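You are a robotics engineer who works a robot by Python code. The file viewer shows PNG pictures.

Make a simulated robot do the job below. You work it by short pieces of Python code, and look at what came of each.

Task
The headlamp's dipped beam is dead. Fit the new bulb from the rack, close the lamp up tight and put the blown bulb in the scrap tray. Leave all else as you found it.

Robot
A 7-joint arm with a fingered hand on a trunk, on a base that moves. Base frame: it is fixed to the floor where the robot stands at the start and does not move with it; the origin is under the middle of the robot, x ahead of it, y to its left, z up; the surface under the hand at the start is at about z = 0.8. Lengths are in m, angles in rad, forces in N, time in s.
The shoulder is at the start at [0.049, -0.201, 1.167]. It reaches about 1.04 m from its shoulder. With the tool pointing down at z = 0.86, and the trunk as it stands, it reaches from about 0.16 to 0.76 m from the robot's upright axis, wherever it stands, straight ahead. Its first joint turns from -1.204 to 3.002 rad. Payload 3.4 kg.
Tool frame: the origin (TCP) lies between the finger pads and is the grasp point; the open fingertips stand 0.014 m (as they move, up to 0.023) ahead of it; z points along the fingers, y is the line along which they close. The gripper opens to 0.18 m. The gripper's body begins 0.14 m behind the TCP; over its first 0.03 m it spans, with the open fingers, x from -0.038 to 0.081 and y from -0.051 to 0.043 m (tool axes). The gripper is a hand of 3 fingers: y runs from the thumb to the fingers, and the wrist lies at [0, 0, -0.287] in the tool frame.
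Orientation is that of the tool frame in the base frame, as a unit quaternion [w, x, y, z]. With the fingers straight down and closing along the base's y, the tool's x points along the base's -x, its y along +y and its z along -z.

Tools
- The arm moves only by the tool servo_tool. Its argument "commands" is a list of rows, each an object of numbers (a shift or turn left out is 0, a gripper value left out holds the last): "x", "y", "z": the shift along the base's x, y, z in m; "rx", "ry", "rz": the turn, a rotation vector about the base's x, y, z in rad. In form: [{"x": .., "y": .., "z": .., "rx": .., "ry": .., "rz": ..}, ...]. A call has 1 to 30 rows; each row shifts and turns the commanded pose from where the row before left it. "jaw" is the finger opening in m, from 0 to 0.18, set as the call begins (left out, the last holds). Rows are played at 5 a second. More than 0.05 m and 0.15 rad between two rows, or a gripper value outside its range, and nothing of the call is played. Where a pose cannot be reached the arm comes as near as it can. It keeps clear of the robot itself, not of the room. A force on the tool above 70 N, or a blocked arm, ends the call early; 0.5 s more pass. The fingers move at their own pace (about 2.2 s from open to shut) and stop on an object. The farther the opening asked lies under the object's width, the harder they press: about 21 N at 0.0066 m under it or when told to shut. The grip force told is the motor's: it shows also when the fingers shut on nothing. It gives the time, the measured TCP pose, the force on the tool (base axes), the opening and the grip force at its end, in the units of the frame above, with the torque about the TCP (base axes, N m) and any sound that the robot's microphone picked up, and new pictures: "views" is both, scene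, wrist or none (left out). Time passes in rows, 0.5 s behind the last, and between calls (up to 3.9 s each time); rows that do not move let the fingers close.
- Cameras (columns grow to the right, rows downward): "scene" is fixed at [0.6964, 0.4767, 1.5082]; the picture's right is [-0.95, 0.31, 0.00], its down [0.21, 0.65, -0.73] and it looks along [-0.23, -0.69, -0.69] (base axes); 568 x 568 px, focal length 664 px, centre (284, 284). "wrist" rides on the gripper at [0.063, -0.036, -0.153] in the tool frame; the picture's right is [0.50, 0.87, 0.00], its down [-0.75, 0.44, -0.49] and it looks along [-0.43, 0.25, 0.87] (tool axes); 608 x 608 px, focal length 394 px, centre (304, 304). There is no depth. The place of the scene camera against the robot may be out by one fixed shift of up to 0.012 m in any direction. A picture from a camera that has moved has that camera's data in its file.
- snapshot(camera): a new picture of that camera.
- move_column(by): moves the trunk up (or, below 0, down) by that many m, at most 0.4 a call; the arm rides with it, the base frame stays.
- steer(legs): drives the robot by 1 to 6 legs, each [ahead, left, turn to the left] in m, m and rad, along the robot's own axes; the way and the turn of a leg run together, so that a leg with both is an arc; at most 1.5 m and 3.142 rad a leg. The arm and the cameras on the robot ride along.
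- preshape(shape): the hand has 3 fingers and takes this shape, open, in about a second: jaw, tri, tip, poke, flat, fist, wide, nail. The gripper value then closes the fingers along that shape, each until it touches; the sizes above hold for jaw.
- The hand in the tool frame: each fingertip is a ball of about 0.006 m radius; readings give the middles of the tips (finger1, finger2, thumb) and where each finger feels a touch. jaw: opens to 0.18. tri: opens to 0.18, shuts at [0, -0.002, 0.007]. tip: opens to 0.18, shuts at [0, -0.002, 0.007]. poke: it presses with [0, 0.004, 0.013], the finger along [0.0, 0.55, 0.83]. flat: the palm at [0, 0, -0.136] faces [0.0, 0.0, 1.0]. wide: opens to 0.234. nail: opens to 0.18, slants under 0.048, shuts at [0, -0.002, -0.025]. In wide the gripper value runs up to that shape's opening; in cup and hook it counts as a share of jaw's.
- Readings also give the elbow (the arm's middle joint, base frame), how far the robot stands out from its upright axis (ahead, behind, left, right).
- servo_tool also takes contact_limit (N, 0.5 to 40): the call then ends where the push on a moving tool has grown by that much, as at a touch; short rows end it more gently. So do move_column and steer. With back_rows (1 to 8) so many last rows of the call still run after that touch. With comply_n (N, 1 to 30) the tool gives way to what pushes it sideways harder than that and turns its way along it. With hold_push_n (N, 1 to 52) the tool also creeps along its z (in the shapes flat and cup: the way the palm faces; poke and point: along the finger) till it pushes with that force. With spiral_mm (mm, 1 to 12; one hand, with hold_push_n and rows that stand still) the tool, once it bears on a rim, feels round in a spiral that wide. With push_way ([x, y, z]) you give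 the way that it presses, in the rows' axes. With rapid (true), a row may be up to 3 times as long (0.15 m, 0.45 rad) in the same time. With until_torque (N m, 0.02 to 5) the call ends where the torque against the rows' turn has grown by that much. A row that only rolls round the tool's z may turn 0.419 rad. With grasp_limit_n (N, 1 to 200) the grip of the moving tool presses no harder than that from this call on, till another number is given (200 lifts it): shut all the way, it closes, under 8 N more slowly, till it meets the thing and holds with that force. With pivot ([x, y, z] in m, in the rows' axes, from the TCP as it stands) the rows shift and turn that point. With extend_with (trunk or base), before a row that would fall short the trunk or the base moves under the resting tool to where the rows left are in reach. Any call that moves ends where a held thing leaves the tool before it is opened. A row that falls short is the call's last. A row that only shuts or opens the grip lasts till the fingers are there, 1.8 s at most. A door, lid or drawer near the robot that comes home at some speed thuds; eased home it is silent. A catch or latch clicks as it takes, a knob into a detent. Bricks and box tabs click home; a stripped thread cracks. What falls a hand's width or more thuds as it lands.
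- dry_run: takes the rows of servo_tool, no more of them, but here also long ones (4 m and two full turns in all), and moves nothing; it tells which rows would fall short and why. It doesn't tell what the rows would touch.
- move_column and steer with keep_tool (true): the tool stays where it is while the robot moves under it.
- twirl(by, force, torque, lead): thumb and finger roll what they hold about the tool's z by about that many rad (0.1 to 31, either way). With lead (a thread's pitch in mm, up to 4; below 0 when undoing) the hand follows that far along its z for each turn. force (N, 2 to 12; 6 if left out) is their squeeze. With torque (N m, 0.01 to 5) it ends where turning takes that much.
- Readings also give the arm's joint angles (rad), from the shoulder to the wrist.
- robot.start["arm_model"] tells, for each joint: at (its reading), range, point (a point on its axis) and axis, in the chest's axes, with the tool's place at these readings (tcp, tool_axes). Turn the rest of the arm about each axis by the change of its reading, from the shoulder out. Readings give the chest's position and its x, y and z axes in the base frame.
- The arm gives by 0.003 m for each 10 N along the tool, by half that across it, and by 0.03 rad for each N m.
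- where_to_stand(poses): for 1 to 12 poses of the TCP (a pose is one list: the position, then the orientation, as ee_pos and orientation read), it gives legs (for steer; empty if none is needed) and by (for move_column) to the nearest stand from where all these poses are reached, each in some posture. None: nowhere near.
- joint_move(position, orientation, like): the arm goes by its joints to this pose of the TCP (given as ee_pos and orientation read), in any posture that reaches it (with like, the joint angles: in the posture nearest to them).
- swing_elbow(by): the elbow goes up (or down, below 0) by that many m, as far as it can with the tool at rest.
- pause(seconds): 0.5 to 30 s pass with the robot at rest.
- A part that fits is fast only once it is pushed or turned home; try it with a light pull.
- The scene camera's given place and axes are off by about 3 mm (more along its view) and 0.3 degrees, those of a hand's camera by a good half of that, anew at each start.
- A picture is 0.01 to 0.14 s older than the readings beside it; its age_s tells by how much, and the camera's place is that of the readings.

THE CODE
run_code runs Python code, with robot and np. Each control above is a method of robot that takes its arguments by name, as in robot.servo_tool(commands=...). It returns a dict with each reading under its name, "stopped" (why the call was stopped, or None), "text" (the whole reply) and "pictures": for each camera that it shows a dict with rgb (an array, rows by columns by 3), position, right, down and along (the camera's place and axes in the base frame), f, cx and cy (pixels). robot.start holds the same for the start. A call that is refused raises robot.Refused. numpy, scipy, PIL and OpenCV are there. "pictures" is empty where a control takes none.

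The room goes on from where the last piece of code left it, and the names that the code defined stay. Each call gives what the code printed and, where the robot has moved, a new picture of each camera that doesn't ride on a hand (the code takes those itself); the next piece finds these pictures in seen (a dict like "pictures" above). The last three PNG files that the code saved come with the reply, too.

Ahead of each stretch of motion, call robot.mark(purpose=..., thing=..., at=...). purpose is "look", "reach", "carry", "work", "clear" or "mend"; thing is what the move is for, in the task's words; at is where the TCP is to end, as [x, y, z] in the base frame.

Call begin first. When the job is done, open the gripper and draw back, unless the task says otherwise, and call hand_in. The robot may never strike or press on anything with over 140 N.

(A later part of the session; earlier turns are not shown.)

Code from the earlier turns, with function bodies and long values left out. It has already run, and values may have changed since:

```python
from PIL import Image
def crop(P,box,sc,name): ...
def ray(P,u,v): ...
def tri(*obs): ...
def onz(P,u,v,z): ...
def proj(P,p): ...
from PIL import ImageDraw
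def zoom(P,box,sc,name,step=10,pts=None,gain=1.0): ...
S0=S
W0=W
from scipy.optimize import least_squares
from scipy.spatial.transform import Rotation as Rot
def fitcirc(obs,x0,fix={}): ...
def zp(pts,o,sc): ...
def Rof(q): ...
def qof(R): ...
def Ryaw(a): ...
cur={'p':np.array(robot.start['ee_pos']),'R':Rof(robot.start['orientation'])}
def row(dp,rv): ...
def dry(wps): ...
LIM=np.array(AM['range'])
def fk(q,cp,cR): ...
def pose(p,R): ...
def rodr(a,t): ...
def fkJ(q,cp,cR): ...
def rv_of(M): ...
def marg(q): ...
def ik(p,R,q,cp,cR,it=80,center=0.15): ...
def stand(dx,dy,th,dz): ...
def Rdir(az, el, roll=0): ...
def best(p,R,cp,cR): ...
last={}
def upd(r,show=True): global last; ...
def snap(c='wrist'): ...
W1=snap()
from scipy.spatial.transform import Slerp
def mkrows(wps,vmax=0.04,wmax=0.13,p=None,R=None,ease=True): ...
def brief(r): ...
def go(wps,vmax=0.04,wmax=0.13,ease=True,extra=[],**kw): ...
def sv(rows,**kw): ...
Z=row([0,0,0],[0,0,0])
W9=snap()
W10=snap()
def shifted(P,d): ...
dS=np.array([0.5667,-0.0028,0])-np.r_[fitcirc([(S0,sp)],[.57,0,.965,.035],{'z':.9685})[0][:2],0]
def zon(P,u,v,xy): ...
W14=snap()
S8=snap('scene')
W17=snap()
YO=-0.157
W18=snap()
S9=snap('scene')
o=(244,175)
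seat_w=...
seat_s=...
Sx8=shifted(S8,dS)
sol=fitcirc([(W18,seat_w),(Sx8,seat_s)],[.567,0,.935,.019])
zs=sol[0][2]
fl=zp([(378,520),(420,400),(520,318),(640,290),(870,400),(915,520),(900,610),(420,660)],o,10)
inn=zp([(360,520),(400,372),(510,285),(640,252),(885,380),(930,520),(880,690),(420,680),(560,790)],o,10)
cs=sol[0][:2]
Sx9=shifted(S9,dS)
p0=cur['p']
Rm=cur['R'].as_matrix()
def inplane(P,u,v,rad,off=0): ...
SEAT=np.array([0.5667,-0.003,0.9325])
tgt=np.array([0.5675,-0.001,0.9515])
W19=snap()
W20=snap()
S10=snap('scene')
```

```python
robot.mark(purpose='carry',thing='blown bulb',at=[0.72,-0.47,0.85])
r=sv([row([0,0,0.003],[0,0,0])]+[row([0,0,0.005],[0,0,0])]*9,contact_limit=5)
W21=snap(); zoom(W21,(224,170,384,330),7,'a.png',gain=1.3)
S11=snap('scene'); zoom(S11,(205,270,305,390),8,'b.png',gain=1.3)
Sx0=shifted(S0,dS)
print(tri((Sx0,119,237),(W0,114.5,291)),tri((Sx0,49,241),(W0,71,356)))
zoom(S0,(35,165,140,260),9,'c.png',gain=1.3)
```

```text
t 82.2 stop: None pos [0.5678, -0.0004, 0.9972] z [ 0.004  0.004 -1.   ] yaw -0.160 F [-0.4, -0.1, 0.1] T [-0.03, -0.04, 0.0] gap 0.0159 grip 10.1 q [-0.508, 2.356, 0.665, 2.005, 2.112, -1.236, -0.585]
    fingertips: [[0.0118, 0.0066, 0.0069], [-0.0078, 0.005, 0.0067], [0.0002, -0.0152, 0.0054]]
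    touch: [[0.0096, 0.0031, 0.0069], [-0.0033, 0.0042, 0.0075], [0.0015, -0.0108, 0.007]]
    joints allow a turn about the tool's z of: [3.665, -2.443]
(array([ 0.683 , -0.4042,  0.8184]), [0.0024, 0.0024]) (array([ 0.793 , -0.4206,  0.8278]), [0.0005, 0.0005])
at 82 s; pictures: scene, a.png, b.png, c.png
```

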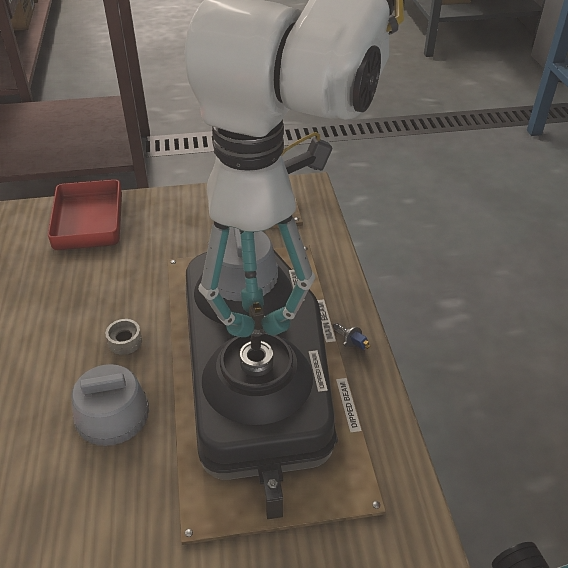

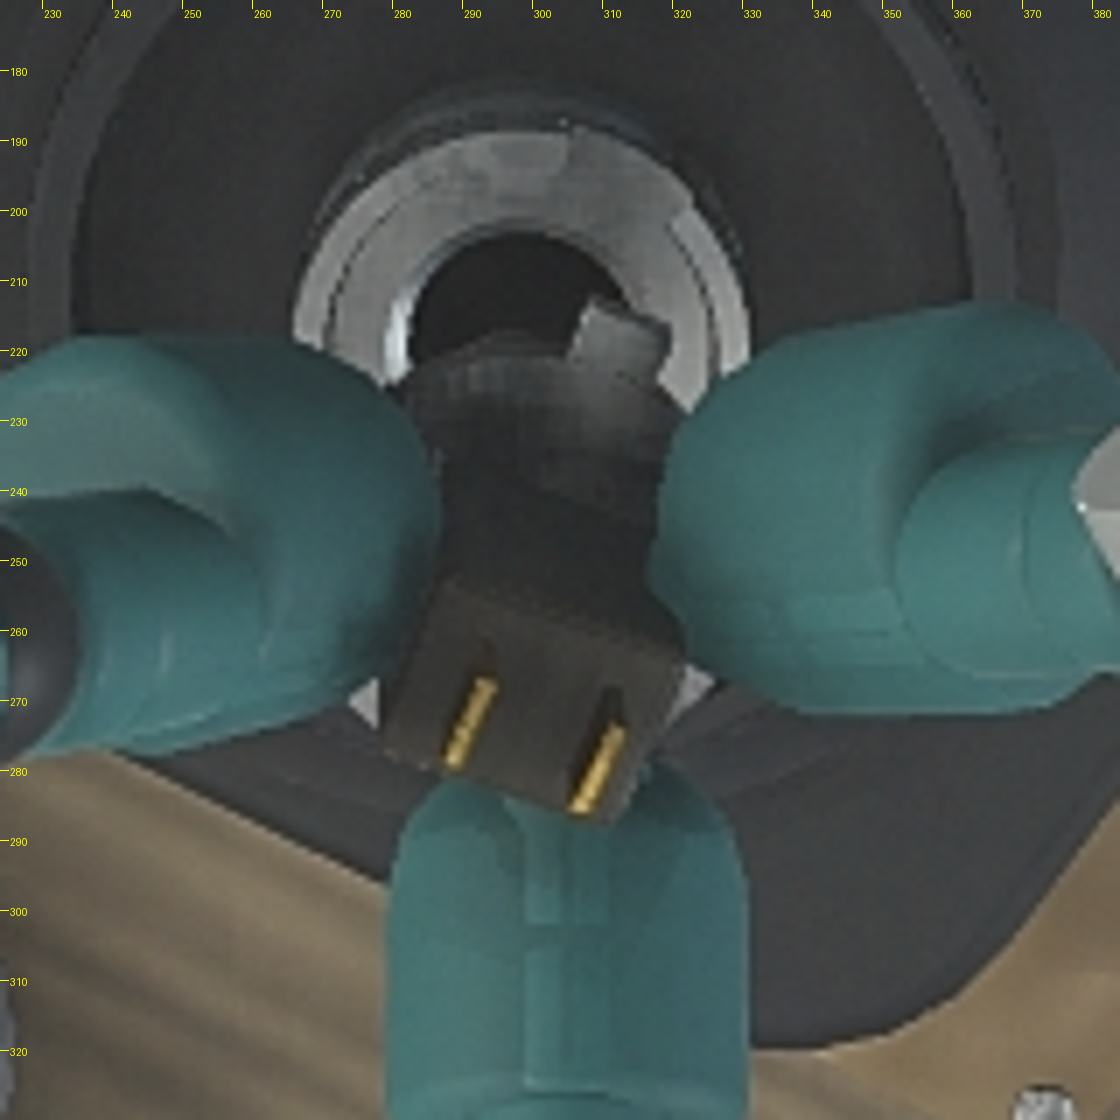

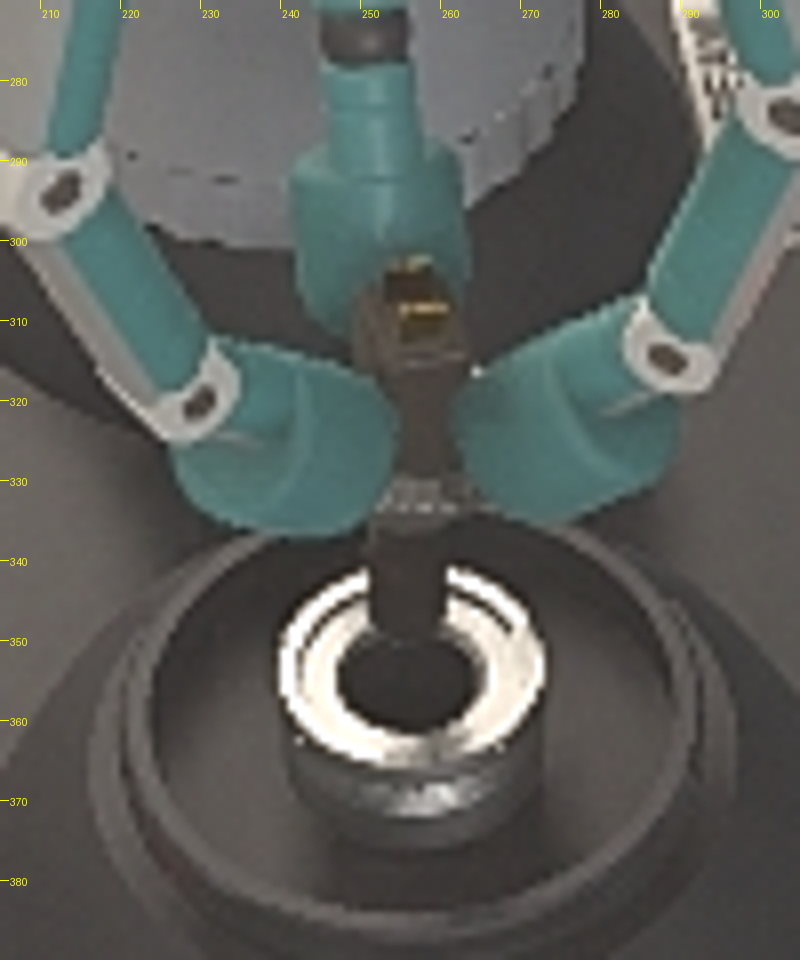

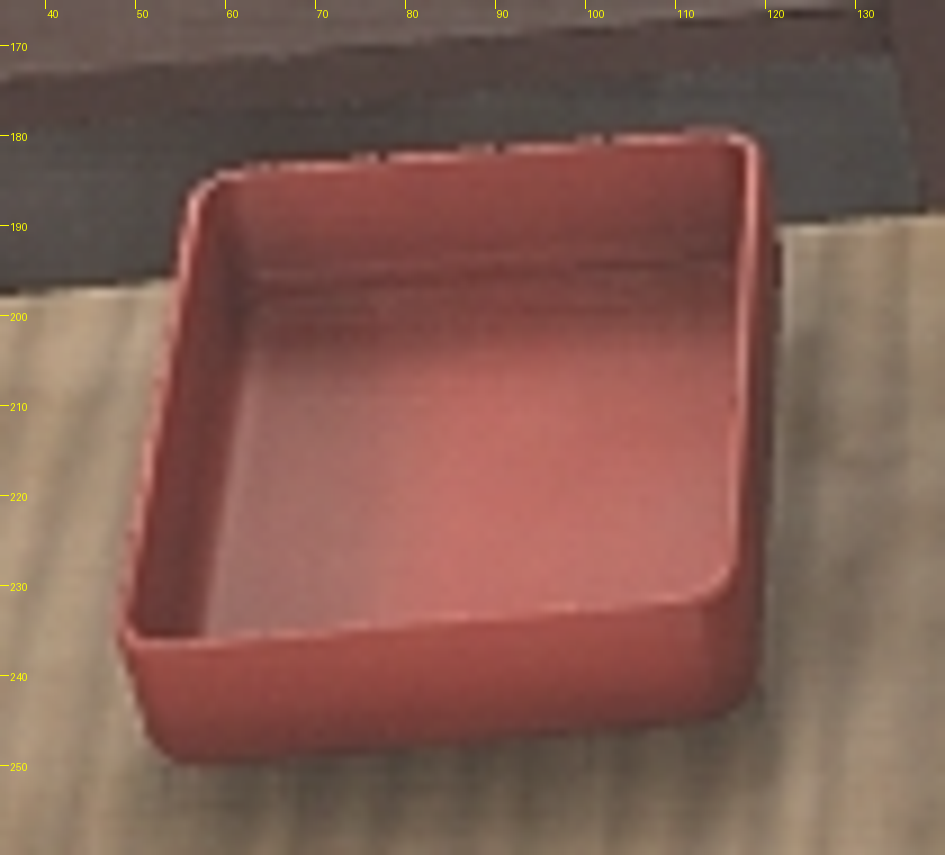

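```python
oldgrip=dict(p=cur['p'].copy(),R=cur['R'])
def tilt(az,ang,R): return Rot.from_rotvec(np.array([np.sin(az),-np.cos(az),0])*ang)*R   # swings a downward tool's tip toward azimuth az
Rb=Ryaw(YO);azT=np.radians(-55)
print(tilt(azT,0.7,Rb).as_matrix()[:,2])
wpsT=[((0.568,0,1.022),Rb),((0.60,-0.02,1.035),tilt(azT,0.05,Rb)),((0.665,-0.12,1.03),tilt(azT,0.25,Rb)),((0.70,-0.30,0.98),tilt(azT,0.55,Rb)),((0.712,-0.44,0.915),tilt(azT,0.72,Rb)),((0.713,-0.462,0.872),tilt(azT,0.75,Rb))]
print(dry(wpsT+[((0.713,-0.462,0.85),tilt(azT,0.75,Rb))])['text'])
```

```text
[ 0.3695 -0.5277 -0.7648]
every row is in reach
fingertips at the last pose, as now bent (base frame): [[0.707, -0.46, 0.836], [0.724, -0.461, 0.846], [0.711, -0.477, 0.853]]
at 82 s; pictures: scene
```

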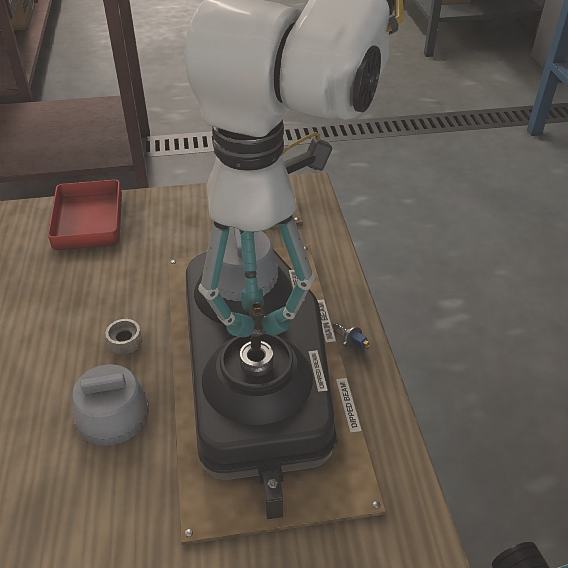

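```python
azT=np.radians(-60)
def Rt(f,ang): return tilt(azT,ang,Ryaw(YO+f*(0.52-YO)))
wpsT=[((0.568,0,1.022),Rb),((0.60,-0.02,1.035),Rt(.1,0.05)),((0.665,-0.12,1.03),Rt(.4,0.25)),((0.70,-0.30,0.98),Rt(.8,0.55)),((0.715,-0.45,0.915),Rt(1,0.75)),((0.717,-0.47,0.868),Rt(1,0.8))]
d=dry(wpsT+[((0.717,-0.47,0.845),Rt(1,0.8))]);print(d['text'])
if d['text'].startswith('every'):
    robot.mark(purpose='carry',thing='blown bulb',at=[0.717,-0.47,0.85])
    r=go(wpsT,vmax=0.04)
    W22=snap(); zoom(W22,(0,0,608,608),2,'a.png',step=50,gain=1.3)
    S12=snap('scene'); zoom(S12,(20,130,180,270),6,'b.png',gain=1.3)
```

```text
every row is in reach
fingertips at the last pose, as now bent (base frame): [[0.707, -0.476, 0.835], [0.725, -0.467, 0.837], [0.724, -0.482, 0.852]]
t 85.9 stop: None pos [0.7173, -0.4697, 0.8656] z [ 0.357 -0.625 -0.694] yaw 0.520 F [0.6, -0.5, 0.3] T [-0.03, 0.03, 0.01] gap 0.0156 grip 9.5 q [-0.988, 2.175, 0.307, 1.381, 0.986, -0.771, -1.234]
    fingertips: [[0.0088, 0.0049, 0.006], [-0.004, 0.0014, 0.0061], [0.0, -0.0162, 0.0057]]
    touch: [[0.0074, 0.0021, 0.006], [0.0004, -0.0002, 0.0059], [0.0014, -0.013, 0.0063]]
    joints allow a turn about the tool's z of: [4.363, -2.094]
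at 86 s; pictures: scene, a.png, b.png
```

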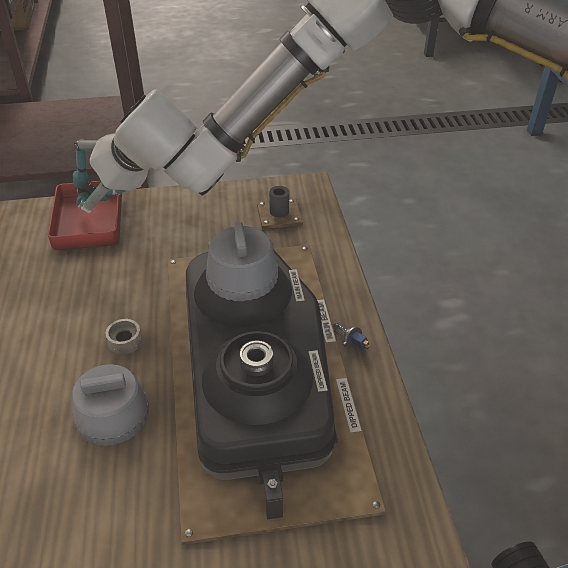

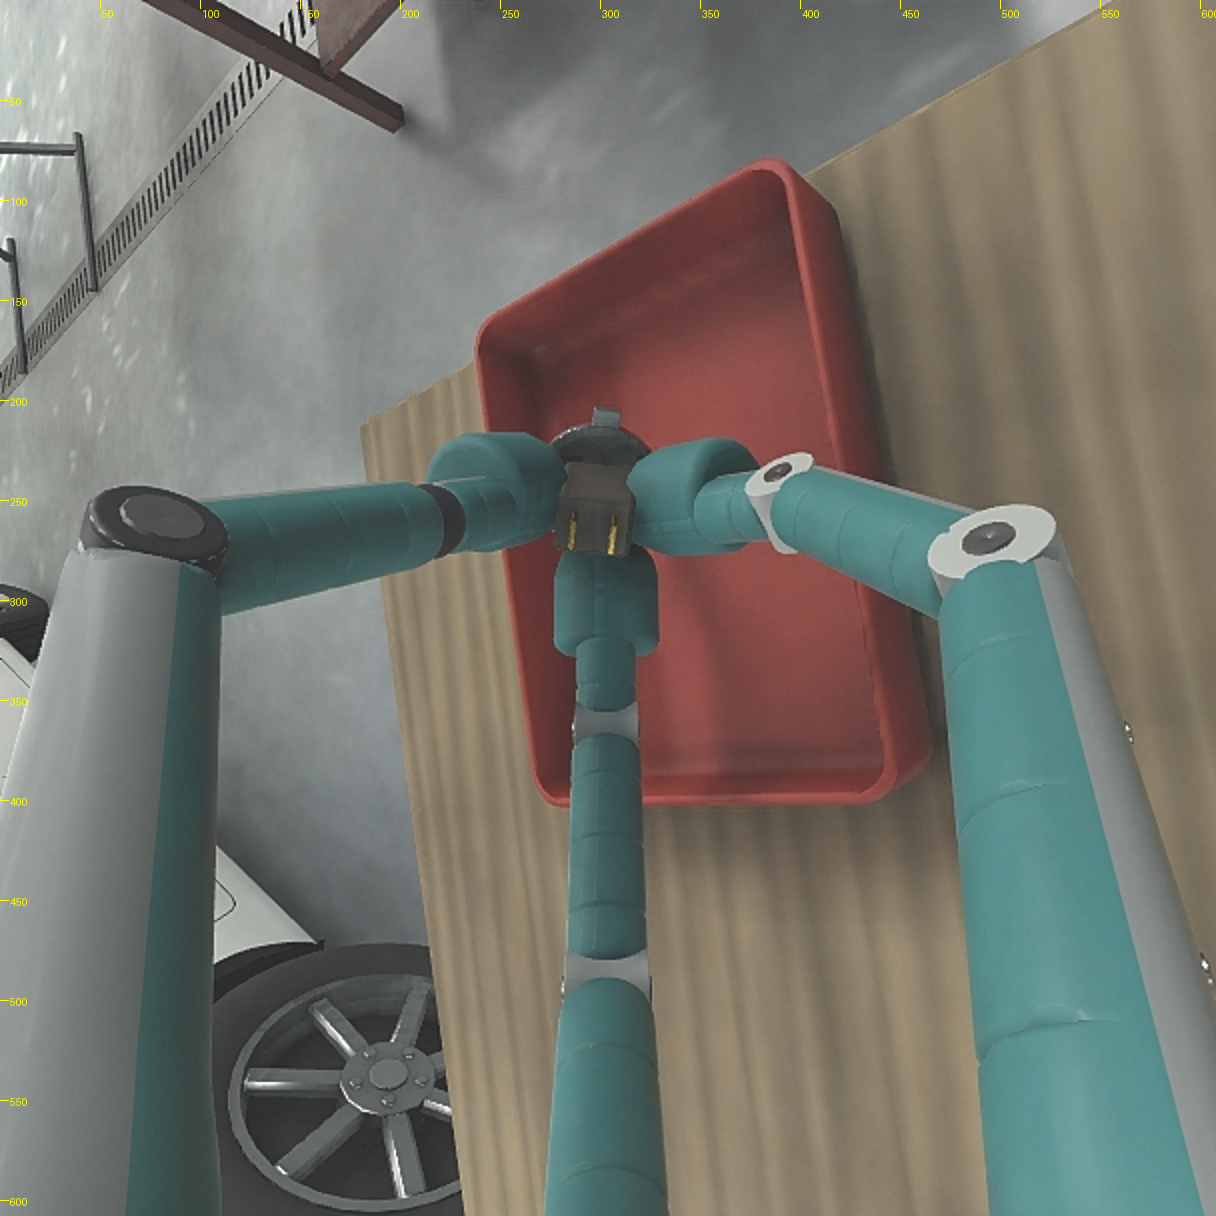

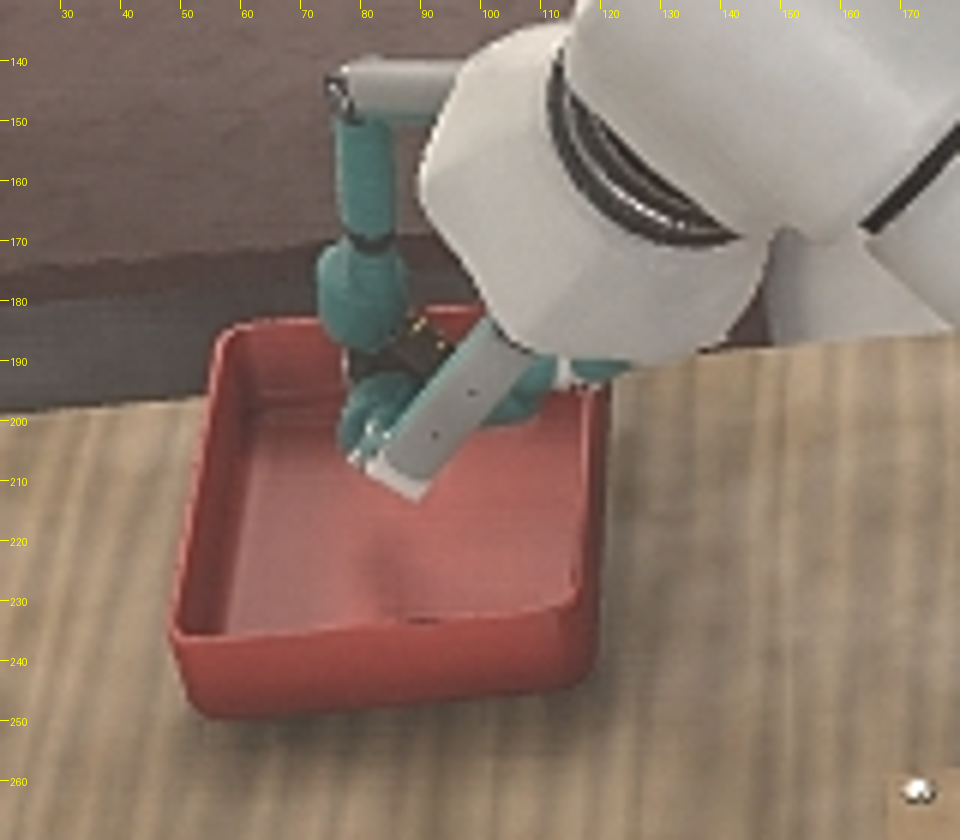

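```python
r=sv([row([0,0,-0.004],[0,0,0])]*5,contact_limit=2)
robot.mark(purpose='clear',thing='blown bulb',at=[0.70,-0.44,0.92])
r=sv([Z,Z,Z],jaw=0.04)
W23=snap(); zoom(W23,(150,100,460,410),3,'a.png',step=50,gain=1.3)
```

```text
t 88.1 stop: None pos [0.7179, -0.4709, 0.8475] z [ 0.356 -0.625 -0.694] yaw 0.518 F [-0.9, 0.3, -0.5] T [0.02, -0.02, -0.02] gap 0.0164 grip 10.3 q [-1.035, 2.182, 0.309, 1.363, 0.96, -0.749, -1.19]
    fingertips: [[0.0075, 0.006, 0.0054], [-0.0048, 0.0009, 0.0064], [0.0, -0.0162, 0.0057]]
    touch: [[0.0069, 0.0023, 0.0064], [-0.0004, -0.0011, 0.0065], [0.0013, -0.0134, 0.0064]]
    joints allow a turn about the tool's z of: [4.189, -2.269]
t 89.6 stop: None pos [0.7178, -0.471, 0.8476] z [ 0.357 -0.625 -0.694] yaw 0.520 F [-0.8, -0.4, -0.2] T [-0.01, 0.02, 0.0] gap 0.0385 grip 0.1 q [-1.035, 2.182, 0.309, 1.363, 0.96, -0.749, -1.19]
    mean force: [0.27, -0.23, -0.11]
    fingertips: [[0.0231, 0.0126, 0.0065], [-0.0236, 0.013, 0.0075], [0.0001, -0.0255, 0.0082]]
    joints allow a turn about the tool's z of: [4.189, -2.269]
at 90 s; pictures: scene, a.png
```

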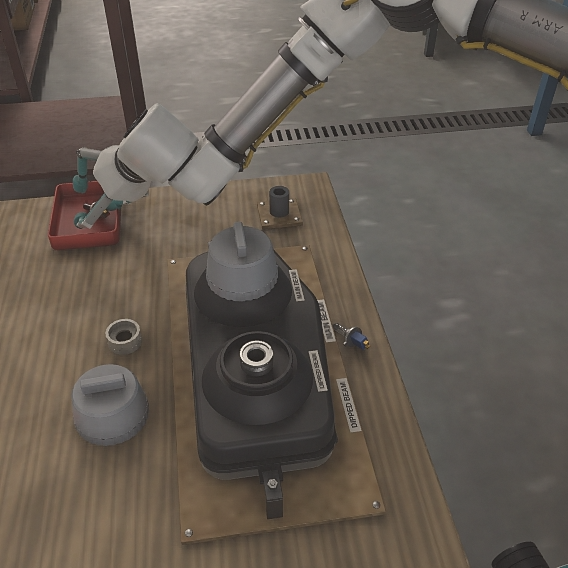

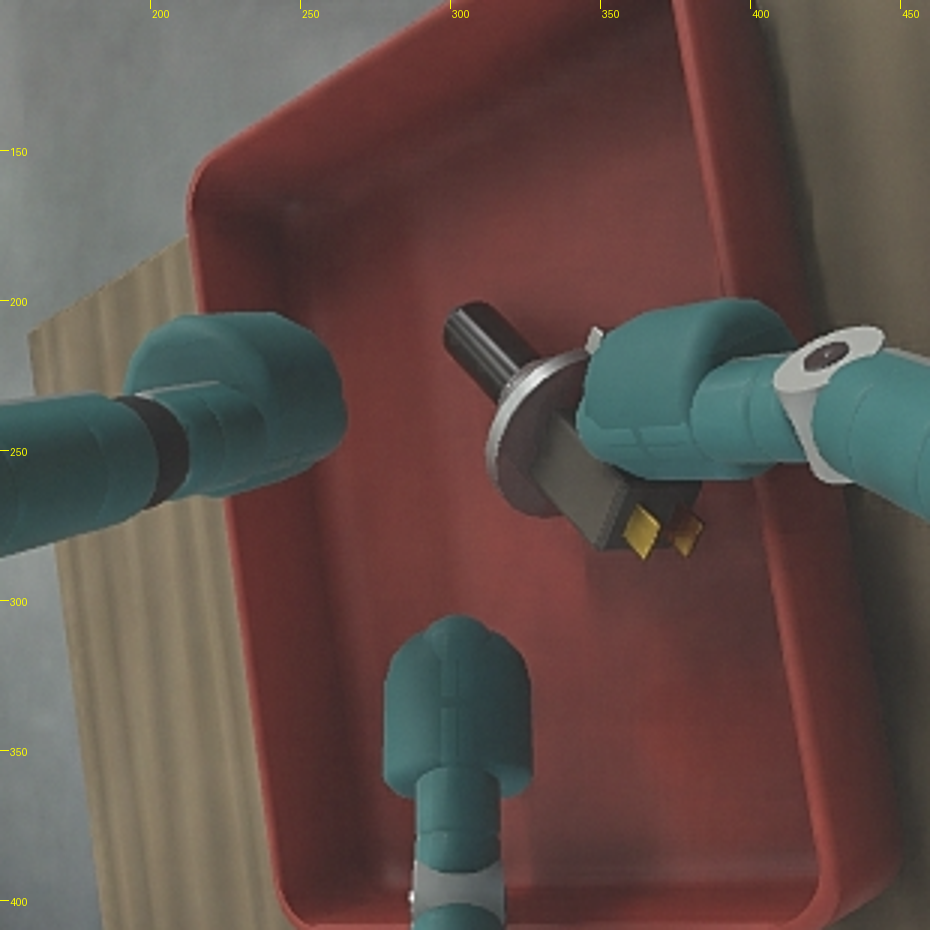

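```python
# bulb frame: origin at flange top centre, z toward the pins, x toward the tab
def bulbpts(hl=0.020,tip=0.045):
    return {'f-':(-.006,1*.0075,0),'f+':(.006,.0075,0),'p-':(-.006,.0075,hl),'p+':(.006,.0075,hl),'fb-':(-.006,-.0075,0),'pb-':(-.006,-.0075,hl),'pb+':(.006,-.0075,hl),'tab':(.0178,0,-.0012),'tip':(0,0,-tip)}
obsB=[(W0,(425,195),12,{'f-':(668,362),'f+':(628,478),'p-':(880,400),'p+':(840,520),'fb-':(680,287),'pb-':(885,330),'tab':(527,540),'tip':(138,265)}),
(W1,(215,20),12,{'f-':(605,272),'f+':(603,462),'p-':(885,312),'p+':(872,515),'pb-':(940,290),'tab':(592,625),'tip':(80,255)}),
(Sx0,(320,310),16,{'f-':(585,348),'f+':(487,425),'p-':(740,430),'p+':(650,510),'pb+':(690,635),'tab':(392,535),'tip':(205,235)})]
zb=np.array([-0.36,0.9,0.24]);zb/=np.linalg.norm(zb);xb=np.array([.93,.37,0]);xb-=zb*(xb@zb);xb/=np.linalg.norm(xb);yb=np.cross(zb,xb);print(yb)
R0b=Rot.from_matrix(np.array([xb,yb,zb]).T);sg=np.sign(yb[2])
def resB(v):
    R=Rot.from_rotvec(v[3:6])*R0b;M=bulbpts(v[6],v[7]);out=[]
    for P,o,sc,d in obsB:
        for k,pp in d.items():
            m=np.array(M[k])*[1,sg,1]
            out+=list(proj(P,v[:3]+R.apply(m))-np.array(zp([pp],o,sc)[0]))
    return out
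s=least_squares(resB,[.404,-.084,.817,0,0,0,.02,.045]);print(s.x,np.abs(s.fun).max(),np.std(s.fun))
Fb=s.x[:3];RB=Rot.from_rotvec(s.x[3:6])*R0b;print(RB.as_matrix())
zb=RB.as_matrix()[:,2];print('az',np.degrees(np.arctan2(-zb[1],-zb[0])),'el',np.degrees(np.arcsin(zb[2])),'tab el',np.degrees(np.arcsin(RB.as_matrix()[2,0])))
print('grip centre',Fb+zb*0.012)
# reach check
cp=np.array(last['chest position']);cR=np.array(last['chest axes']).T;qn=np.array(last['joint angles'])
azb=np.arctan2(-zb[1],-zb[0])
for el in (25,30,35,40):
  for roll in (0,0.5,-0.5):
    R=Rdir(azb,np.radians(el),roll);p=Fb+zb*0.012-R.as_matrix()[:,2]*0.007
    sols=[]
    rng=np.random.default_rng(0)
    for k in range(10):
        q,e,pts=ik(p,R,qn if k==0 else rng.uniform(LIM[:,0],LIM[:,1]),cp,cR,it=70)
        if e<0.002 and not any(np.abs(q-a[0]).max()<0.4 for a in sols): sols.append((q,pts))
    for q,pts in sols: print(el,roll,q.round(2),'m %.2f'%marg(q).min(),'elbow',pts[3].round(2),'wrist',pts[5].round(2))
```

```text
[-0.0888  0.2233 -0.9707]
[ 0.4036 -0.0832  0.8179 -0.0734  0.1746  0.0291  0.0202  0.0448] 2.601368350090354 0.8224143341212025
[[ 0.901  -0.2627 -0.3452]
 [ 0.3911  0.1474  0.9085]
 [-0.1878 -0.9536  0.2355]]
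az -69.19255206342885 el 13.621623412983674 tab el -10.82516222420776
grip centre [ 0.3994 -0.0723  0.8208]
25 0 [-0.22 -0.06 -0.38  2.2  -1.31 -1.66 -1.92] m 0.31 elbow [-0.01  0.11  0.8 ] wrist [0.3  0.18 0.95]
25 0.5 [ 1.83  0.29 -2.52  2.21 -1.96  1.9  -2.55] m 0.04 elbow [ 0.45 -0.02  1.2 ] wrist [0.3  0.18 0.95]
25 0.5 [-0.22 -0.05 -0.38  2.2  -1.31 -1.66 -1.42] m 0.31 elbow [-0.01  0.11  0.8 ] wrist [0.3  0.18 0.95]
25 -0.5 [-0.22 -0.05 -0.38  2.2  -1.31 -1.66 -2.42] m 0.31 elbow [-0.01  0.11  0.8 ] wrist [0.3  0.18 0.95]
30 0 [-0.19 -0.08 -0.36  2.25 -1.24 -1.69 -2.01] m 0.26 elbow [0.   0.12 0.79] wrist [0.31 0.17 0.97]
30 0.5 [ 1.87  0.38 -2.49  2.26 -1.98  1.86 -2.61] m 0.08 elbow [ 0.44 -0.05  1.22] wrist [0.31 0.17 0.97]
30 0.5 [-0.19 -0.09 -0.36  2.25 -1.24 -1.69 -1.51] m 0.26 elbow [0.   0.12 0.79] wrist [0.31 0.17 0.97]
30 -0.5 [-0.18 -0.08 -0.36  2.25 -1.24 -1.7  -2.5 ] m 0.26 elbow [0.   0.11 0.79] wrist [0.31 0.17 0.97]
35 0 [-0.15 -0.13 -0.32  2.3  -1.18 -1.73 -2.1 ] m 0.22 elbow [0.02 0.13 0.79] wrist [0.31 0.15 0.99]
35 0.5 [ 1.92  0.47 -2.46  2.3  -2.01  1.82 -2.69] m 0.11 elbow [ 0.43 -0.08  1.23] wrist [0.31 0.15 0.99]
35 0.5 [-0.15 -0.13 -0.32  2.3  -1.18 -1.73 -1.6 ] m 0.22 elbow [0.02 0.13 0.79] wrist [0.31 0.15 0.99]
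35 -0.5 [-0.14 -0.1  -0.34  2.3  -1.17 -1.75 -2.59] m 0.22 elbow [0.02 0.12 0.79] wrist [0.31 0.15 0.99]
40 0 [-0.1  -0.16 -0.28  2.33 -1.11 -1.77 -2.19] m 0.18 elbow [0.04 0.14 0.79] wrist [0.32 0.14 1.01]
40 0.5 [ 1.96  0.57 -2.43  2.33 -2.02  1.76 -2.77] m 0.13 elbow [ 0.41 -0.12  1.25] wrist [0.32 0.14 1.01]
40 0.5 [-0.1  -0.17 -0.28  2.33 -1.12 -1.77 -1.69] m 0.18 elbow [0.04 0.14 0.79] wrist [0.32 0.14 1.01]
40 -0.5 [-0.09 -0.13 -0.3   2.33 -1.1  -1.81 -2.67] m 0.18 elbow [0.04 0.13 0.79] wrist [0.32 0.14 1.01]
at 90 s; pictures: none, as the robot has not moved
```

```python
def follow(wps,q,cp,cR,p,R,center=0.1):
    rows=mkrows(wps,0.03,0.1,p=p,R=R,ease=False);p=p.copy();worst=9;emax=0;tr=[]
    for rw_ in rows:
        p=p+[rw_['x'],rw_['y'],rw_['z']];R=Rot.from_rotvec([rw_['rx'],rw_['ry'],rw_['rz']])*R
        q,e,pts=ik(p,R,q,cp,cR,it=14,center=center);worst=min(worst,marg(q).min());emax=max(emax,e);tr.append((q,pts))
    return q,worst,emax,pts,tr
def graspPose(el,roll=-1.92,back=0):
    R=Rdir(azb,np.radians(el),roll);return Fb+zb*0.012-R.as_matrix()[:,2]*(0.007+back),R
def insPose(Rg,pg,h=0):
    Rs=Rot.from_rotvec([0,0,np.radians(170)])   # bulb frame when seated
    Rrel=RB.inv()*Rg;prel=RB.inv().apply(pg-Fb)
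    return SEAT+[0,0,h]+Rs.apply(prel),Rs*Rrel
for el in (25,30,35,40):
    pg,Rg=graspPose(el);pp,_=graspPose(el,back=0.06);pi,Ri=insPose(Rg,pg,0.06);pj,_=insPose(Rg,pg,0)
    sl=Slerp([0,1],Rot.concatenate([cur['R'],Rg]))
    w1=[((0.69,-0.42,0.95),sl(0.05)),((0.55,-0.25,1.06),sl(0.3)),((0.42,-0.08,1.02),sl(0.7)),(pp,Rg),(pg,Rg)]
    sl2=Slerp([0,1],Rot.concatenate([Rg,Ri]))
    w2=[(pg+[0,0,0.1],Rg),((0.45,-0.03,1.03),sl2(0.5)),(pi,Ri),(pj,Ri)]
    print(el,'DRY',dry(w1+w2)['text'].split('\n')[0])
    for dx,dy,th,dz in ((0,0,0,0),(-0.06,0,0,0),(0,0.1,0,0),(-0.04,0.1,0,0),(0,0.1,-0.25,0),(0,0,0,0.08),(0,0,0,-0.1)):
        cp2,cR2=stand(0.0263+dx,0.274+dy,th,dz)
        qs,e,_=ik(cur['p'],cur['R'],qn,cp2,cR2)
        q,wm,em,pts,_=follow(w1,qs,cp2,cR2,cur['p'],cur['R'])
        q2,wm2,em2,pts2,_=follow(w2,q,cp2,cR2,pg,Rg)
        print('  ',dx,dy,th,dz,'grasp',q.round(2),'m%.2f e%.3f'%(marg(q).min(),em),'elb',pts[3].round(2),'| ins',q2.round(2),'m%.2f e%.3f'%(marg(q2).min(),em2))
```

```text
25 DRY would fall short: row 3, 4, 5, 6, 7, 8 (row 3: joint 4 at its end (1 is at the shoulder); short by 0.138 m and 0.454 rad; another posture of the arm reaches the last pose; with extend_with the robot looks for a place from which the rows are in reach)
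   0 0 0 0 grasp [-1.15  2.57  0.51  2.51  1.13 -2.01 -1.51] m0.00 e0.162 elb [ 0.4  -0.12  1.25] | ins [-1.15  2.16  1.96  1.81  1.95 -1.96 -3.  ] m0.00 e0.728
   -0.06 0 0 0 grasp [-1.15  2.57  0.54  2.44  1.08 -1.98 -1.71] m0.00 e0.113 elb [ 0.34 -0.12  1.25] | ins [-1.15  2.3   1.92  1.57  1.85 -2.   -3.  ] m0.00 e0.760
   0 0.1 0 0 grasp [-1.15  2.56  0.15  2.51  0.79 -1.88 -1.64] m0.00 e0.137 elb [ 0.39 -0.03  1.24] | ins [-0.71  2.28  0.59  1.55 -1.22  1.41 -2.72] m0.28 e0.283
   -0.04 0.1 0 0 grasp [-1.15  2.54  0.21  2.49  0.8  -1.84 -1.76] m0.00 e0.076 elb [ 0.35 -0.04  1.24] | ins [-0.82  2.33  0.68  1.39 -1.21  1.44 -2.77] m0.23 e0.465
   0 0.1 -0.25 0 grasp [-1.15  2.57  0.41  2.47  0.75 -1.96 -1.88] m0.00 e0.125 elb [ 0.29 -0.11  1.24] | ins [-1.15  2.39  1.96  1.56  1.83 -1.99 -3.  ] m0.00 e0.818
   0 0 0 0.08 grasp [-1.15  2.57  0.43  2.46  1.04 -1.95 -1.41] m0.00 e0.217 elb [ 0.4  -0.13  1.32] | ins [-0.93  2.42  0.72  1.61 -1.26  1.29 -2.46] m0.14 e0.335
   0 0 0 -0.1 grasp [-1.06  2.57  0.62  2.51  1.31 -2.01 -1.63] m0.00 e0.142 elb [ 0.39 -0.12  1.18] | ins [-1.04  2.57  2.56  0.14  1.69 -2.01 -3.  ] m0.00 e0.991
30 DRY would fall short: row 3, 4, 5, 6, 7, 8, 9 (row 3: joint 4 at its end (1 is at the shoulder); short by 0.139 m and 0.471 rad; another posture of the arm reaches the last pose; with extend_with the robot looks for a place from which the rows are in reach)
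   0 0 0 0 grasp [-1.15  2.57  0.5   2.51  1.08 -1.96 -1.59] m0.00 e0.140 elb [ 0.4  -0.12  1.25] | ins [-1.15  2.37  2.14  1.49  2.1  -2.01 -3.  ] m0.00 e0.747
   -0.06 0 0 0 grasp [-1.15  2.57  0.54  2.46  1.06 -1.9  -1.78] m0.00 e0.081 elb [ 0.34 -0.12  1.25] | ins [-1.15  2.49  1.93  1.25  1.89 -2.01 -3.  ] m0.00 e0.786
   0 0.1 0 0 grasp [-1.12  2.44  0.15  2.51  0.71 -1.85 -1.77] m0.00 e0.148 elb [ 0.36 -0.07  1.24] | ins [-1.15  2.11  1.5   1.83  1.71 -1.87 -3.  ] m0.00 e0.745
   -0.04 0.1 0 0 grasp [-1.09  2.46  0.2   2.51  0.76 -1.78 -1.86] m0.00 e0.083 elb [ 0.33 -0.07  1.25] | ins [-1.15  2.21  1.5   1.65  1.7  -1.88 -3.  ] m0.00 e0.771
   0 0.1 -0.25 0 grasp [-1.15  2.57  0.41  2.49  0.73 -1.86 -1.95] m0.00 e0.125 elb [ 0.29 -0.11  1.24] | ins [-1.15  2.44  1.81  1.57  1.76 -1.98 -3.  ] m0.00 e0.806
   0 0 0 0.08 grasp [-1.15  2.57  0.41  2.48  0.98 -1.87 -1.49] m0.00 e0.190 elb [ 0.4  -0.13  1.32] | ins [-1.15  2.25  1.42  1.87  1.75 -1.71 -3.  ] m0.00 e0.703
   0 0 0 -0.1 grasp [-0.98  2.57  0.63  2.51  1.29 -1.99 -1.72] m0.00 e0.123 elb [ 0.38 -0.12  1.2 ] | ins [-1.04  2.57  2.55  0.17  1.72 -2.01 -3.  ] m0.00 e0.982
35 DRY would fall short: row 3, 4, 5, 6, 7, 8, 9 (row 3: joint 4 at its end (1 is at the shoulder); short by 0.139 m and 0.471 rad; another posture of the arm reaches the last pose; with extend_with the robot looks for a place from which the rows are in reach)
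   0 0 0 0 grasp [-1.15  2.57  0.49  2.51  1.03 -1.88 -1.67] m0.00 e0.124 elb [ 0.4  -0.12  1.25] | ins [-1.15  2.48  2.57  0.52  1.93 -2.01 -2.93] m0.00 e0.971
   -0.06 0 0 0 grasp [-1.15  2.57  0.53  2.49  1.04 -1.82 -1.84] m0.00 e0.050 elb [ 0.34 -0.12  1.25] | ins [-1.15  2.39  1.4   1.89  1.51 -1.86  0.78] m0.00 e0.935
   0 0.1 0 0 grasp [-1.04  2.33  0.14  2.51  0.65 -1.79 -1.89] m0.00 e0.156 elb [ 0.33 -0.11  1.25] | ins [-1.15  2.17  1.48  1.82  1.68 -1.93 -3.  ] m0.00 e0.736
   -0.04 0.1 0 0 grasp [-1.02  2.37  0.19  2.51  0.73 -1.71 -1.95] m0.00 e0.090 elb [ 0.3  -0.09  1.26] | ins [-1.15  2.26  1.44  1.66  1.66 -1.91 -3.  ] m0.00 e0.758
   0 0.1 -0.25 0 grasp [-1.15  2.56  0.41  2.5   0.73 -1.76 -2.02] m0.00 e0.125 elb [ 0.28 -0.11  1.24] | ins [-1.15  2.51  1.67  1.57  1.71 -1.99 -3.  ] m0.00 e0.791
   0 0 0 0.08 grasp [-1.15  2.57  0.39  2.5   0.93 -1.79 -1.56] m0.00 e0.159 elb [ 0.4  -0.13  1.32] | ins [-1.15  2.3   1.46  1.83  1.75 -1.8  -3.  ] m0.00 e0.703
   0 0 0 -0.1 grasp [-0.88  2.5   0.59  2.51  1.27 -1.9  -1.81] m0.00 e0.127 elb [ 0.35 -0.14  1.22] | ins [ 2.97  2.57  1.84  0.03  1.57 -2.01 -3.  ] m0.00 e1.592
40 DRY would fall short: row 3, 4, 5, 6, 7, 8, 9 (row 3: joint 4 at its end (1 is at the shoulder); short by 0.139 m and 0.471 rad; another posture of the arm reaches the last pose; with extend_with the robot looks for a place from which the rows are in reach)
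   0 0 0 0 grasp [-1.13  2.53  0.46  2.51  0.99 -1.8  -1.74] m0.00 e0.135 elb [ 0.39 -0.14  1.25] | ins [-0.56  2.57  1.91  0.03  1.69 -0.85 -3.  ] m0.00 e1.095
   -0.06 0 0 0 grasp [-1.11  2.54  0.51  2.51  1.03 -1.72 -1.9 ] m0.00 e0.049 elb [ 0.33 -0.13  1.26] | ins [-1.15  2.57  1.53  0.03  1.63 -1.27 -3.  ] m0.00 e0.860
   0 0.1 0 0 grasp [-0.95  2.21  0.12  2.51  0.63 -1.73 -2.02] m0.00 e0.161 elb [ 0.29 -0.13  1.26] | ins [-1.15  2.27  1.5   1.69  1.71 -2.01 -3.  ] m0.00 e0.743
   -0.04 0.1 0 0 grasp [-0.94  2.28  0.18  2.51  0.72 -1.64 -2.06] m0.00 e0.094 elb [ 0.27 -0.11  1.27] | ins [-1.15  2.31  1.37  1.66  1.63 -1.94 -3.  ] m0.00 e0.746
   0 0.1 -0.25 0 grasp [-1.09  2.49  0.41  2.51  0.74 -1.67 -2.1 ] m0.00 e0.126 elb [ 0.26 -0.12  1.26] | ins [-1.15  2.57  1.58  1.24  1.74 -2.01 -3.  ] m0.00 e0.857
   0 0 0 0.08 grasp [-1.15  2.57  0.36  2.51  0.88 -1.69 -1.62] m0.00 e0.127 elb [ 0.4  -0.13  1.32] | ins [-1.15  2.35  1.48  1.79  1.75 -1.88 -3.  ] m0.00 e0.704
   0 0 0 -0.1 grasp [-0.79  2.42  0.57  2.51  1.25 -1.82 -1.91] m0.00 e0.141 elb [ 0.32 -0.17  1.24] | ins [ 2.97  2.57  1.85  0.03  1.55 -2.01 -3.  ] m0.00 e1.594
at 90 s; pictures: scene
```

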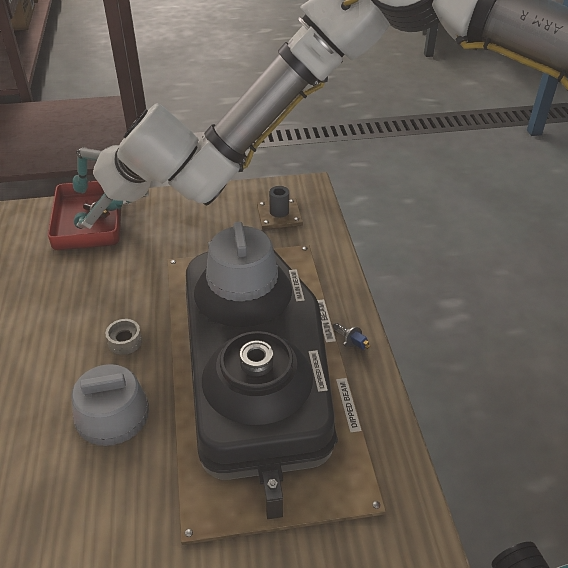

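```python
pg,Rg=graspPose(30);pp,_=graspPose(30,back=0.07)
seed=np.array([-0.5,1.6,0.2,2.0,0.7,-1.2,-1.8])
for x,y,th in ((-0.1,0.4,0),(-0.1,0.5,0),(-0.1,0.6,0),(-0.03,0.6,0),(0.03,0.65,0),(-0.15,0.35,0),(-0.15,0.45,0),(-0.05,0.5,-0.3),(0.0,0.55,-0.3),(0.03,0.6,-0.5),(-0.05,0.45,-0.5)):
    cp2,cR2=stand(x,y,th,0);out=[]
    for p in (pp,pg,pg+[0,0,0.1]):
        q,e,pts=ik(p,Rg,seed,cp2,cR2);out.append('%s m%.2f e%.3f'%(q.round(1),marg(q).min(),e))
    print(x,y,th,' | '.join(out),pts[3].round(2))
print(robot.where_to_stand(poses=[pose(pp,Rg),pose(pg,Rg)])['text'])
im=Image.new('RGB',(1216,1216))
for i,P in enumerate((W10,W14,W17,W9)):
    t=Image.fromarray(P['rgb']);d=ImageDraw.Draw(t)
    for x in np.arange(-0.4,0.31,0.1):
        for y in np.arange(0.5,0.91,0.1):
            if (np.array([x,y,0])-P['position'])@P['along']>0.1:
                u,v=proj(P,(x,y,0));d.ellipse([u-2,v-2,u+2,v+2],fill=(255,0,0))
    im.paste(t,((i%2)*608,(i//2)*608))
im.save('a.png')
```

```text
-0.1 0.4 0 [-1.   2.5  0.4  2.4  0.9 -1.8 -2. ] m0.07 e0.000 | [-1.1  2.4  0.3  2.3  0.8 -1.6 -2.1] m0.09 e0.000 | [-0.8  2.3  0.3  2.4  0.9 -1.7 -2.3] m0.10 e0.000 [ 0.18 -0.07  1.31]
-0.1 0.5 0 [-0.9  2.3  0.1  2.4  0.7 -1.6 -2.2] m0.15 e0.000 | [-0.9  2.2  0.1  2.2  0.6 -1.5 -2.2] m0.21 e0.000 | [-0.6  2.2  0.   2.3  0.7 -1.6 -2.5] m0.19 e0.000 [ 0.11 -0.02  1.31]
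-0.1 0.6 0 [-0.7  2.1 -0.1  2.2  0.5 -1.5 -2.4] m0.28 e0.000 | [-0.8  2.1 -0.1  2.   0.4 -1.3 -2.4] m0.35 e0.000 | [-0.4  2.1 -0.3  2.2  0.5 -1.3 -2.6] m0.35 e0.000 [0.06 0.06 1.32]
-0.03 0.6 0 [-0.8  1.5  0.2  2.3  0.1 -1.7 -2.9] m0.14 e0.000 | [-0.7  1.5  0.1  2.1  0.1 -1.5 -2.9] m0.15 e0.000 | [-1.1  1.4  0.8  2.3  0.2 -1.6 -3. ] m0.00 e0.031 [-0.02  0.02  1.13]
0.03 0.65 0 [-1.2  1.2  0.6  2.4 -0.  -1.6 -3. ] m0.00 e0.018 | [-1.1  1.2  0.5  2.1 -0.  -1.4 -3. ] m0.00 e0.003 | [-1.2  1.2  0.9  2.3  0.1 -1.5 -3. ] m0.00 e0.108 [-0.04  0.09  1.11]
-0.15 0.35 0 [-1.2  2.6  0.6  2.3  1.  -1.8 -2.1] m0.00 e0.004 | [-1.1  2.5  0.4  2.2  0.9 -1.7 -2.1] m0.01 e0.000 | [-0.9  2.5  0.5  2.3  1.  -1.7 -2.3] m0.11 e0.000 [ 0.18 -0.08  1.3 ]
-0.15 0.45 0 [-1.   2.4  0.3  2.3  0.8 -1.7 -2.2] m0.15 e0.000 | [-1.   2.4  0.2  2.1  0.7 -1.5 -2.2] m0.11 e0.000 | [-0.8  2.3  0.3  2.2  0.8 -1.6 -2.4] m0.28 e0.000 [ 0.12 -0.04  1.31]
-0.05 0.5 -0.3 [-1.1  2.5  0.4  2.3  0.7 -1.7 -2.3] m0.06 e0.000 | [-1.1  2.5  0.3  2.2  0.6 -1.5 -2.3] m0.04 e0.000 | [-0.9  2.4  0.4  2.3  0.7 -1.6 -2.5] m0.19 e0.000 [ 0.1  -0.03  1.3 ]
0.0 0.55 -0.3 [-1.   2.4  0.2  2.4  0.5 -1.6 -2.3] m0.11 e0.000 | [-1.   2.3  0.2  2.2  0.4 -1.5 -2.3] m0.13 e0.000 | [-0.7  2.2  0.2  2.4  0.5 -1.5 -2.5] m0.16 e0.000 [ 0.09 -0.    1.31]
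0.03 0.6 -0.5 [-1.   2.4  0.3  2.3  0.4 -1.5 -2.4] m0.12 e0.000 | [-1.1  2.4  0.3  2.1  0.4 -1.3 -2.4] m0.06 e0.000 | [-0.8  2.3  0.3  2.2  0.5 -1.4 -2.6] m0.23 e0.000 [0.06 0.05 1.3 ]
-0.05 0.45 -0.5 [-1.2  2.6  0.7  2.3  0.7 -1.8 -2.3] m0.00 e0.116 | [-1.2  2.6  0.6  2.1  0.6 -1.6 -2.4] m0.00 e0.114 | [-1.2  2.6  0.8  2.2  0.7 -1.7 -2.6] m0.00 e0.014 [ 0.09 -0.07  1.25]
legs: []
by: 0.0
at 90 s; pictures: scene, a.png
```

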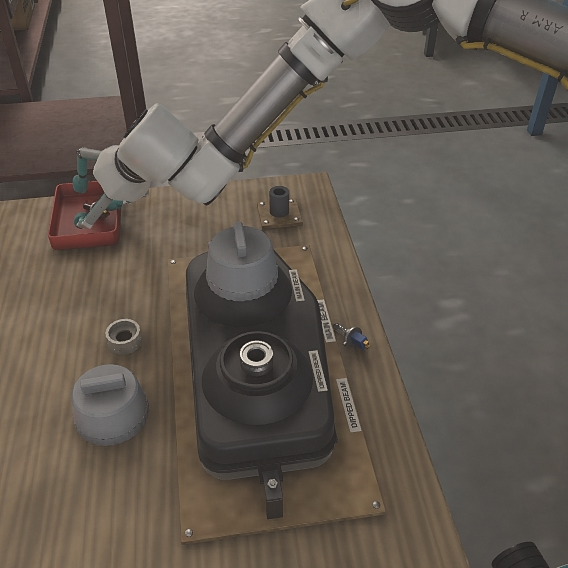

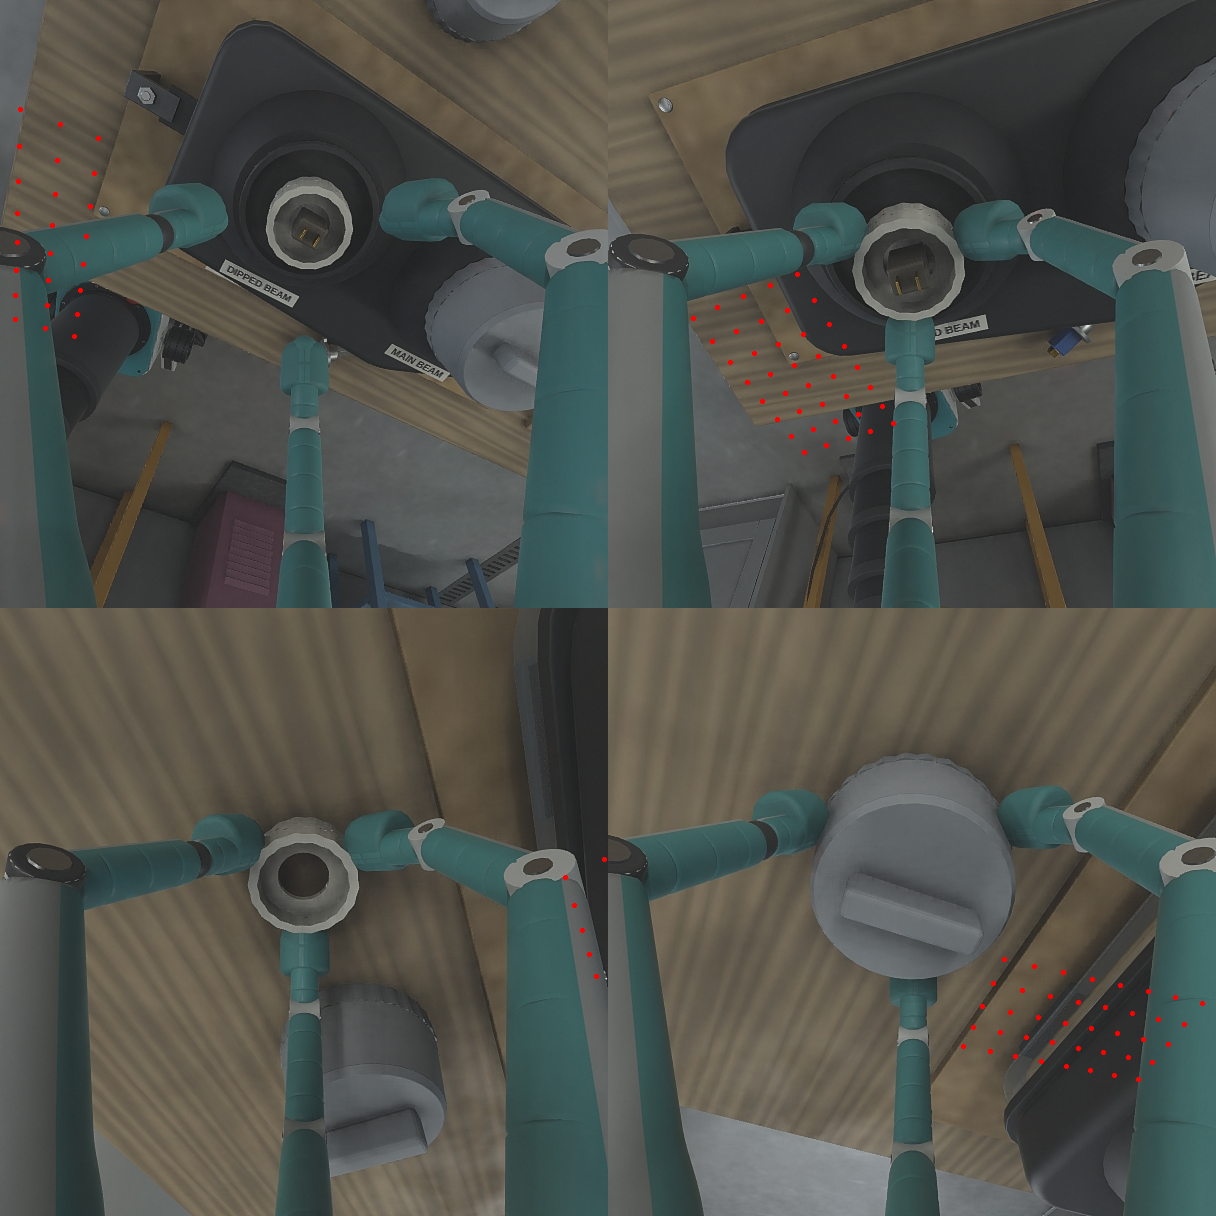

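```python
print(onz(W14,407,448,0),onz(W14,227,478,0),onz(W10,166,425,0),onz(W14,183,487,0),onz(W14,238,458,0))
zoom(W14,(60,330,480,608),3,'a.png',step=50,gain=1.8)
# the tool's travel with the base leg, and the arm's path at the new stand
for x,y in ((-0.1,0.56),(-0.08,0.56),(-0.1,0.6)):
    cp2,cR2=stand(x,y,0.006,0)
    sh=np.array([x-0.0263,y-0.274,0])
    pA=np.array([0.60,-0.35,1.06]);RA=Slerp([0,1],Rot.concatenate([cur['R'],Rg]))(0.5)
    q,wm,em,pts,_=follow([((0.70,-0.445,0.92),cur['R']),(pA,RA)],qn,cp,cR,cur['p'],cur['R'])
    print('before leg',q.round(2),wm,em,pts[5])
    q,wm,em,pts,_=follow([(pp+[0,0.02,0.08],Rg),(pp,Rg),(pg,Rg)],q,cp2,cR2,pA+sh,RA)
    print(x,y,'grasp',q.round(2),wm,em,pts[3],pts[5])
```

```text
[-0.7196  0.1069  0.    ] [-0.5921  0.867   0.    ] [-0.7171  0.1116  0.    ] [-0.5683  1.0728  0.    ] [-0.499   0.7631  0.    ]
before leg [-0.29  2.16  0.1   2.04  1.05 -1.36 -2.09] 0.1951459831809027 7.579320002405495e-16 [ 0.5217 -0.14    1.2396]
-0.1 0.56 grasp [-0.85  2.12 -0.04  2.11  0.47 -1.39 -2.33] 0.10680460248093393 6.880846822015097e-16 [0.1336 0.0316 1.2589] [0.309  0.1659 0.9679]
before leg [-0.29  2.16  0.1   2.04  1.05 -1.36 -2.09] 0.1951459831809027 7.579320002405495e-16 [ 0.5217 -0.14    1.2396]
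-0.08 0.56 grasp [-0.81  2.09 -0.09  2.15  0.43 -1.42 -2.32] 0.05565642330923781 5.735292585449718e-16 [0.1397 0.024  1.2586] [0.309  0.1659 0.9679]
before leg [-0.29  2.16  0.1   2.04  1.05 -1.36 -2.09] 0.1951459831809027 7.579320002405495e-16 [ 0.5217 -0.14    1.2396]
-0.1 0.6 grasp [-0.79  2.06 -0.1   2.03  0.42 -1.32 -2.39] 0.1625826168593365 6.980821945602096e-16 [0.111  0.0589 1.2554] [0.309  0.1659 0.9679]
at 90 s; pictures: a.png
```

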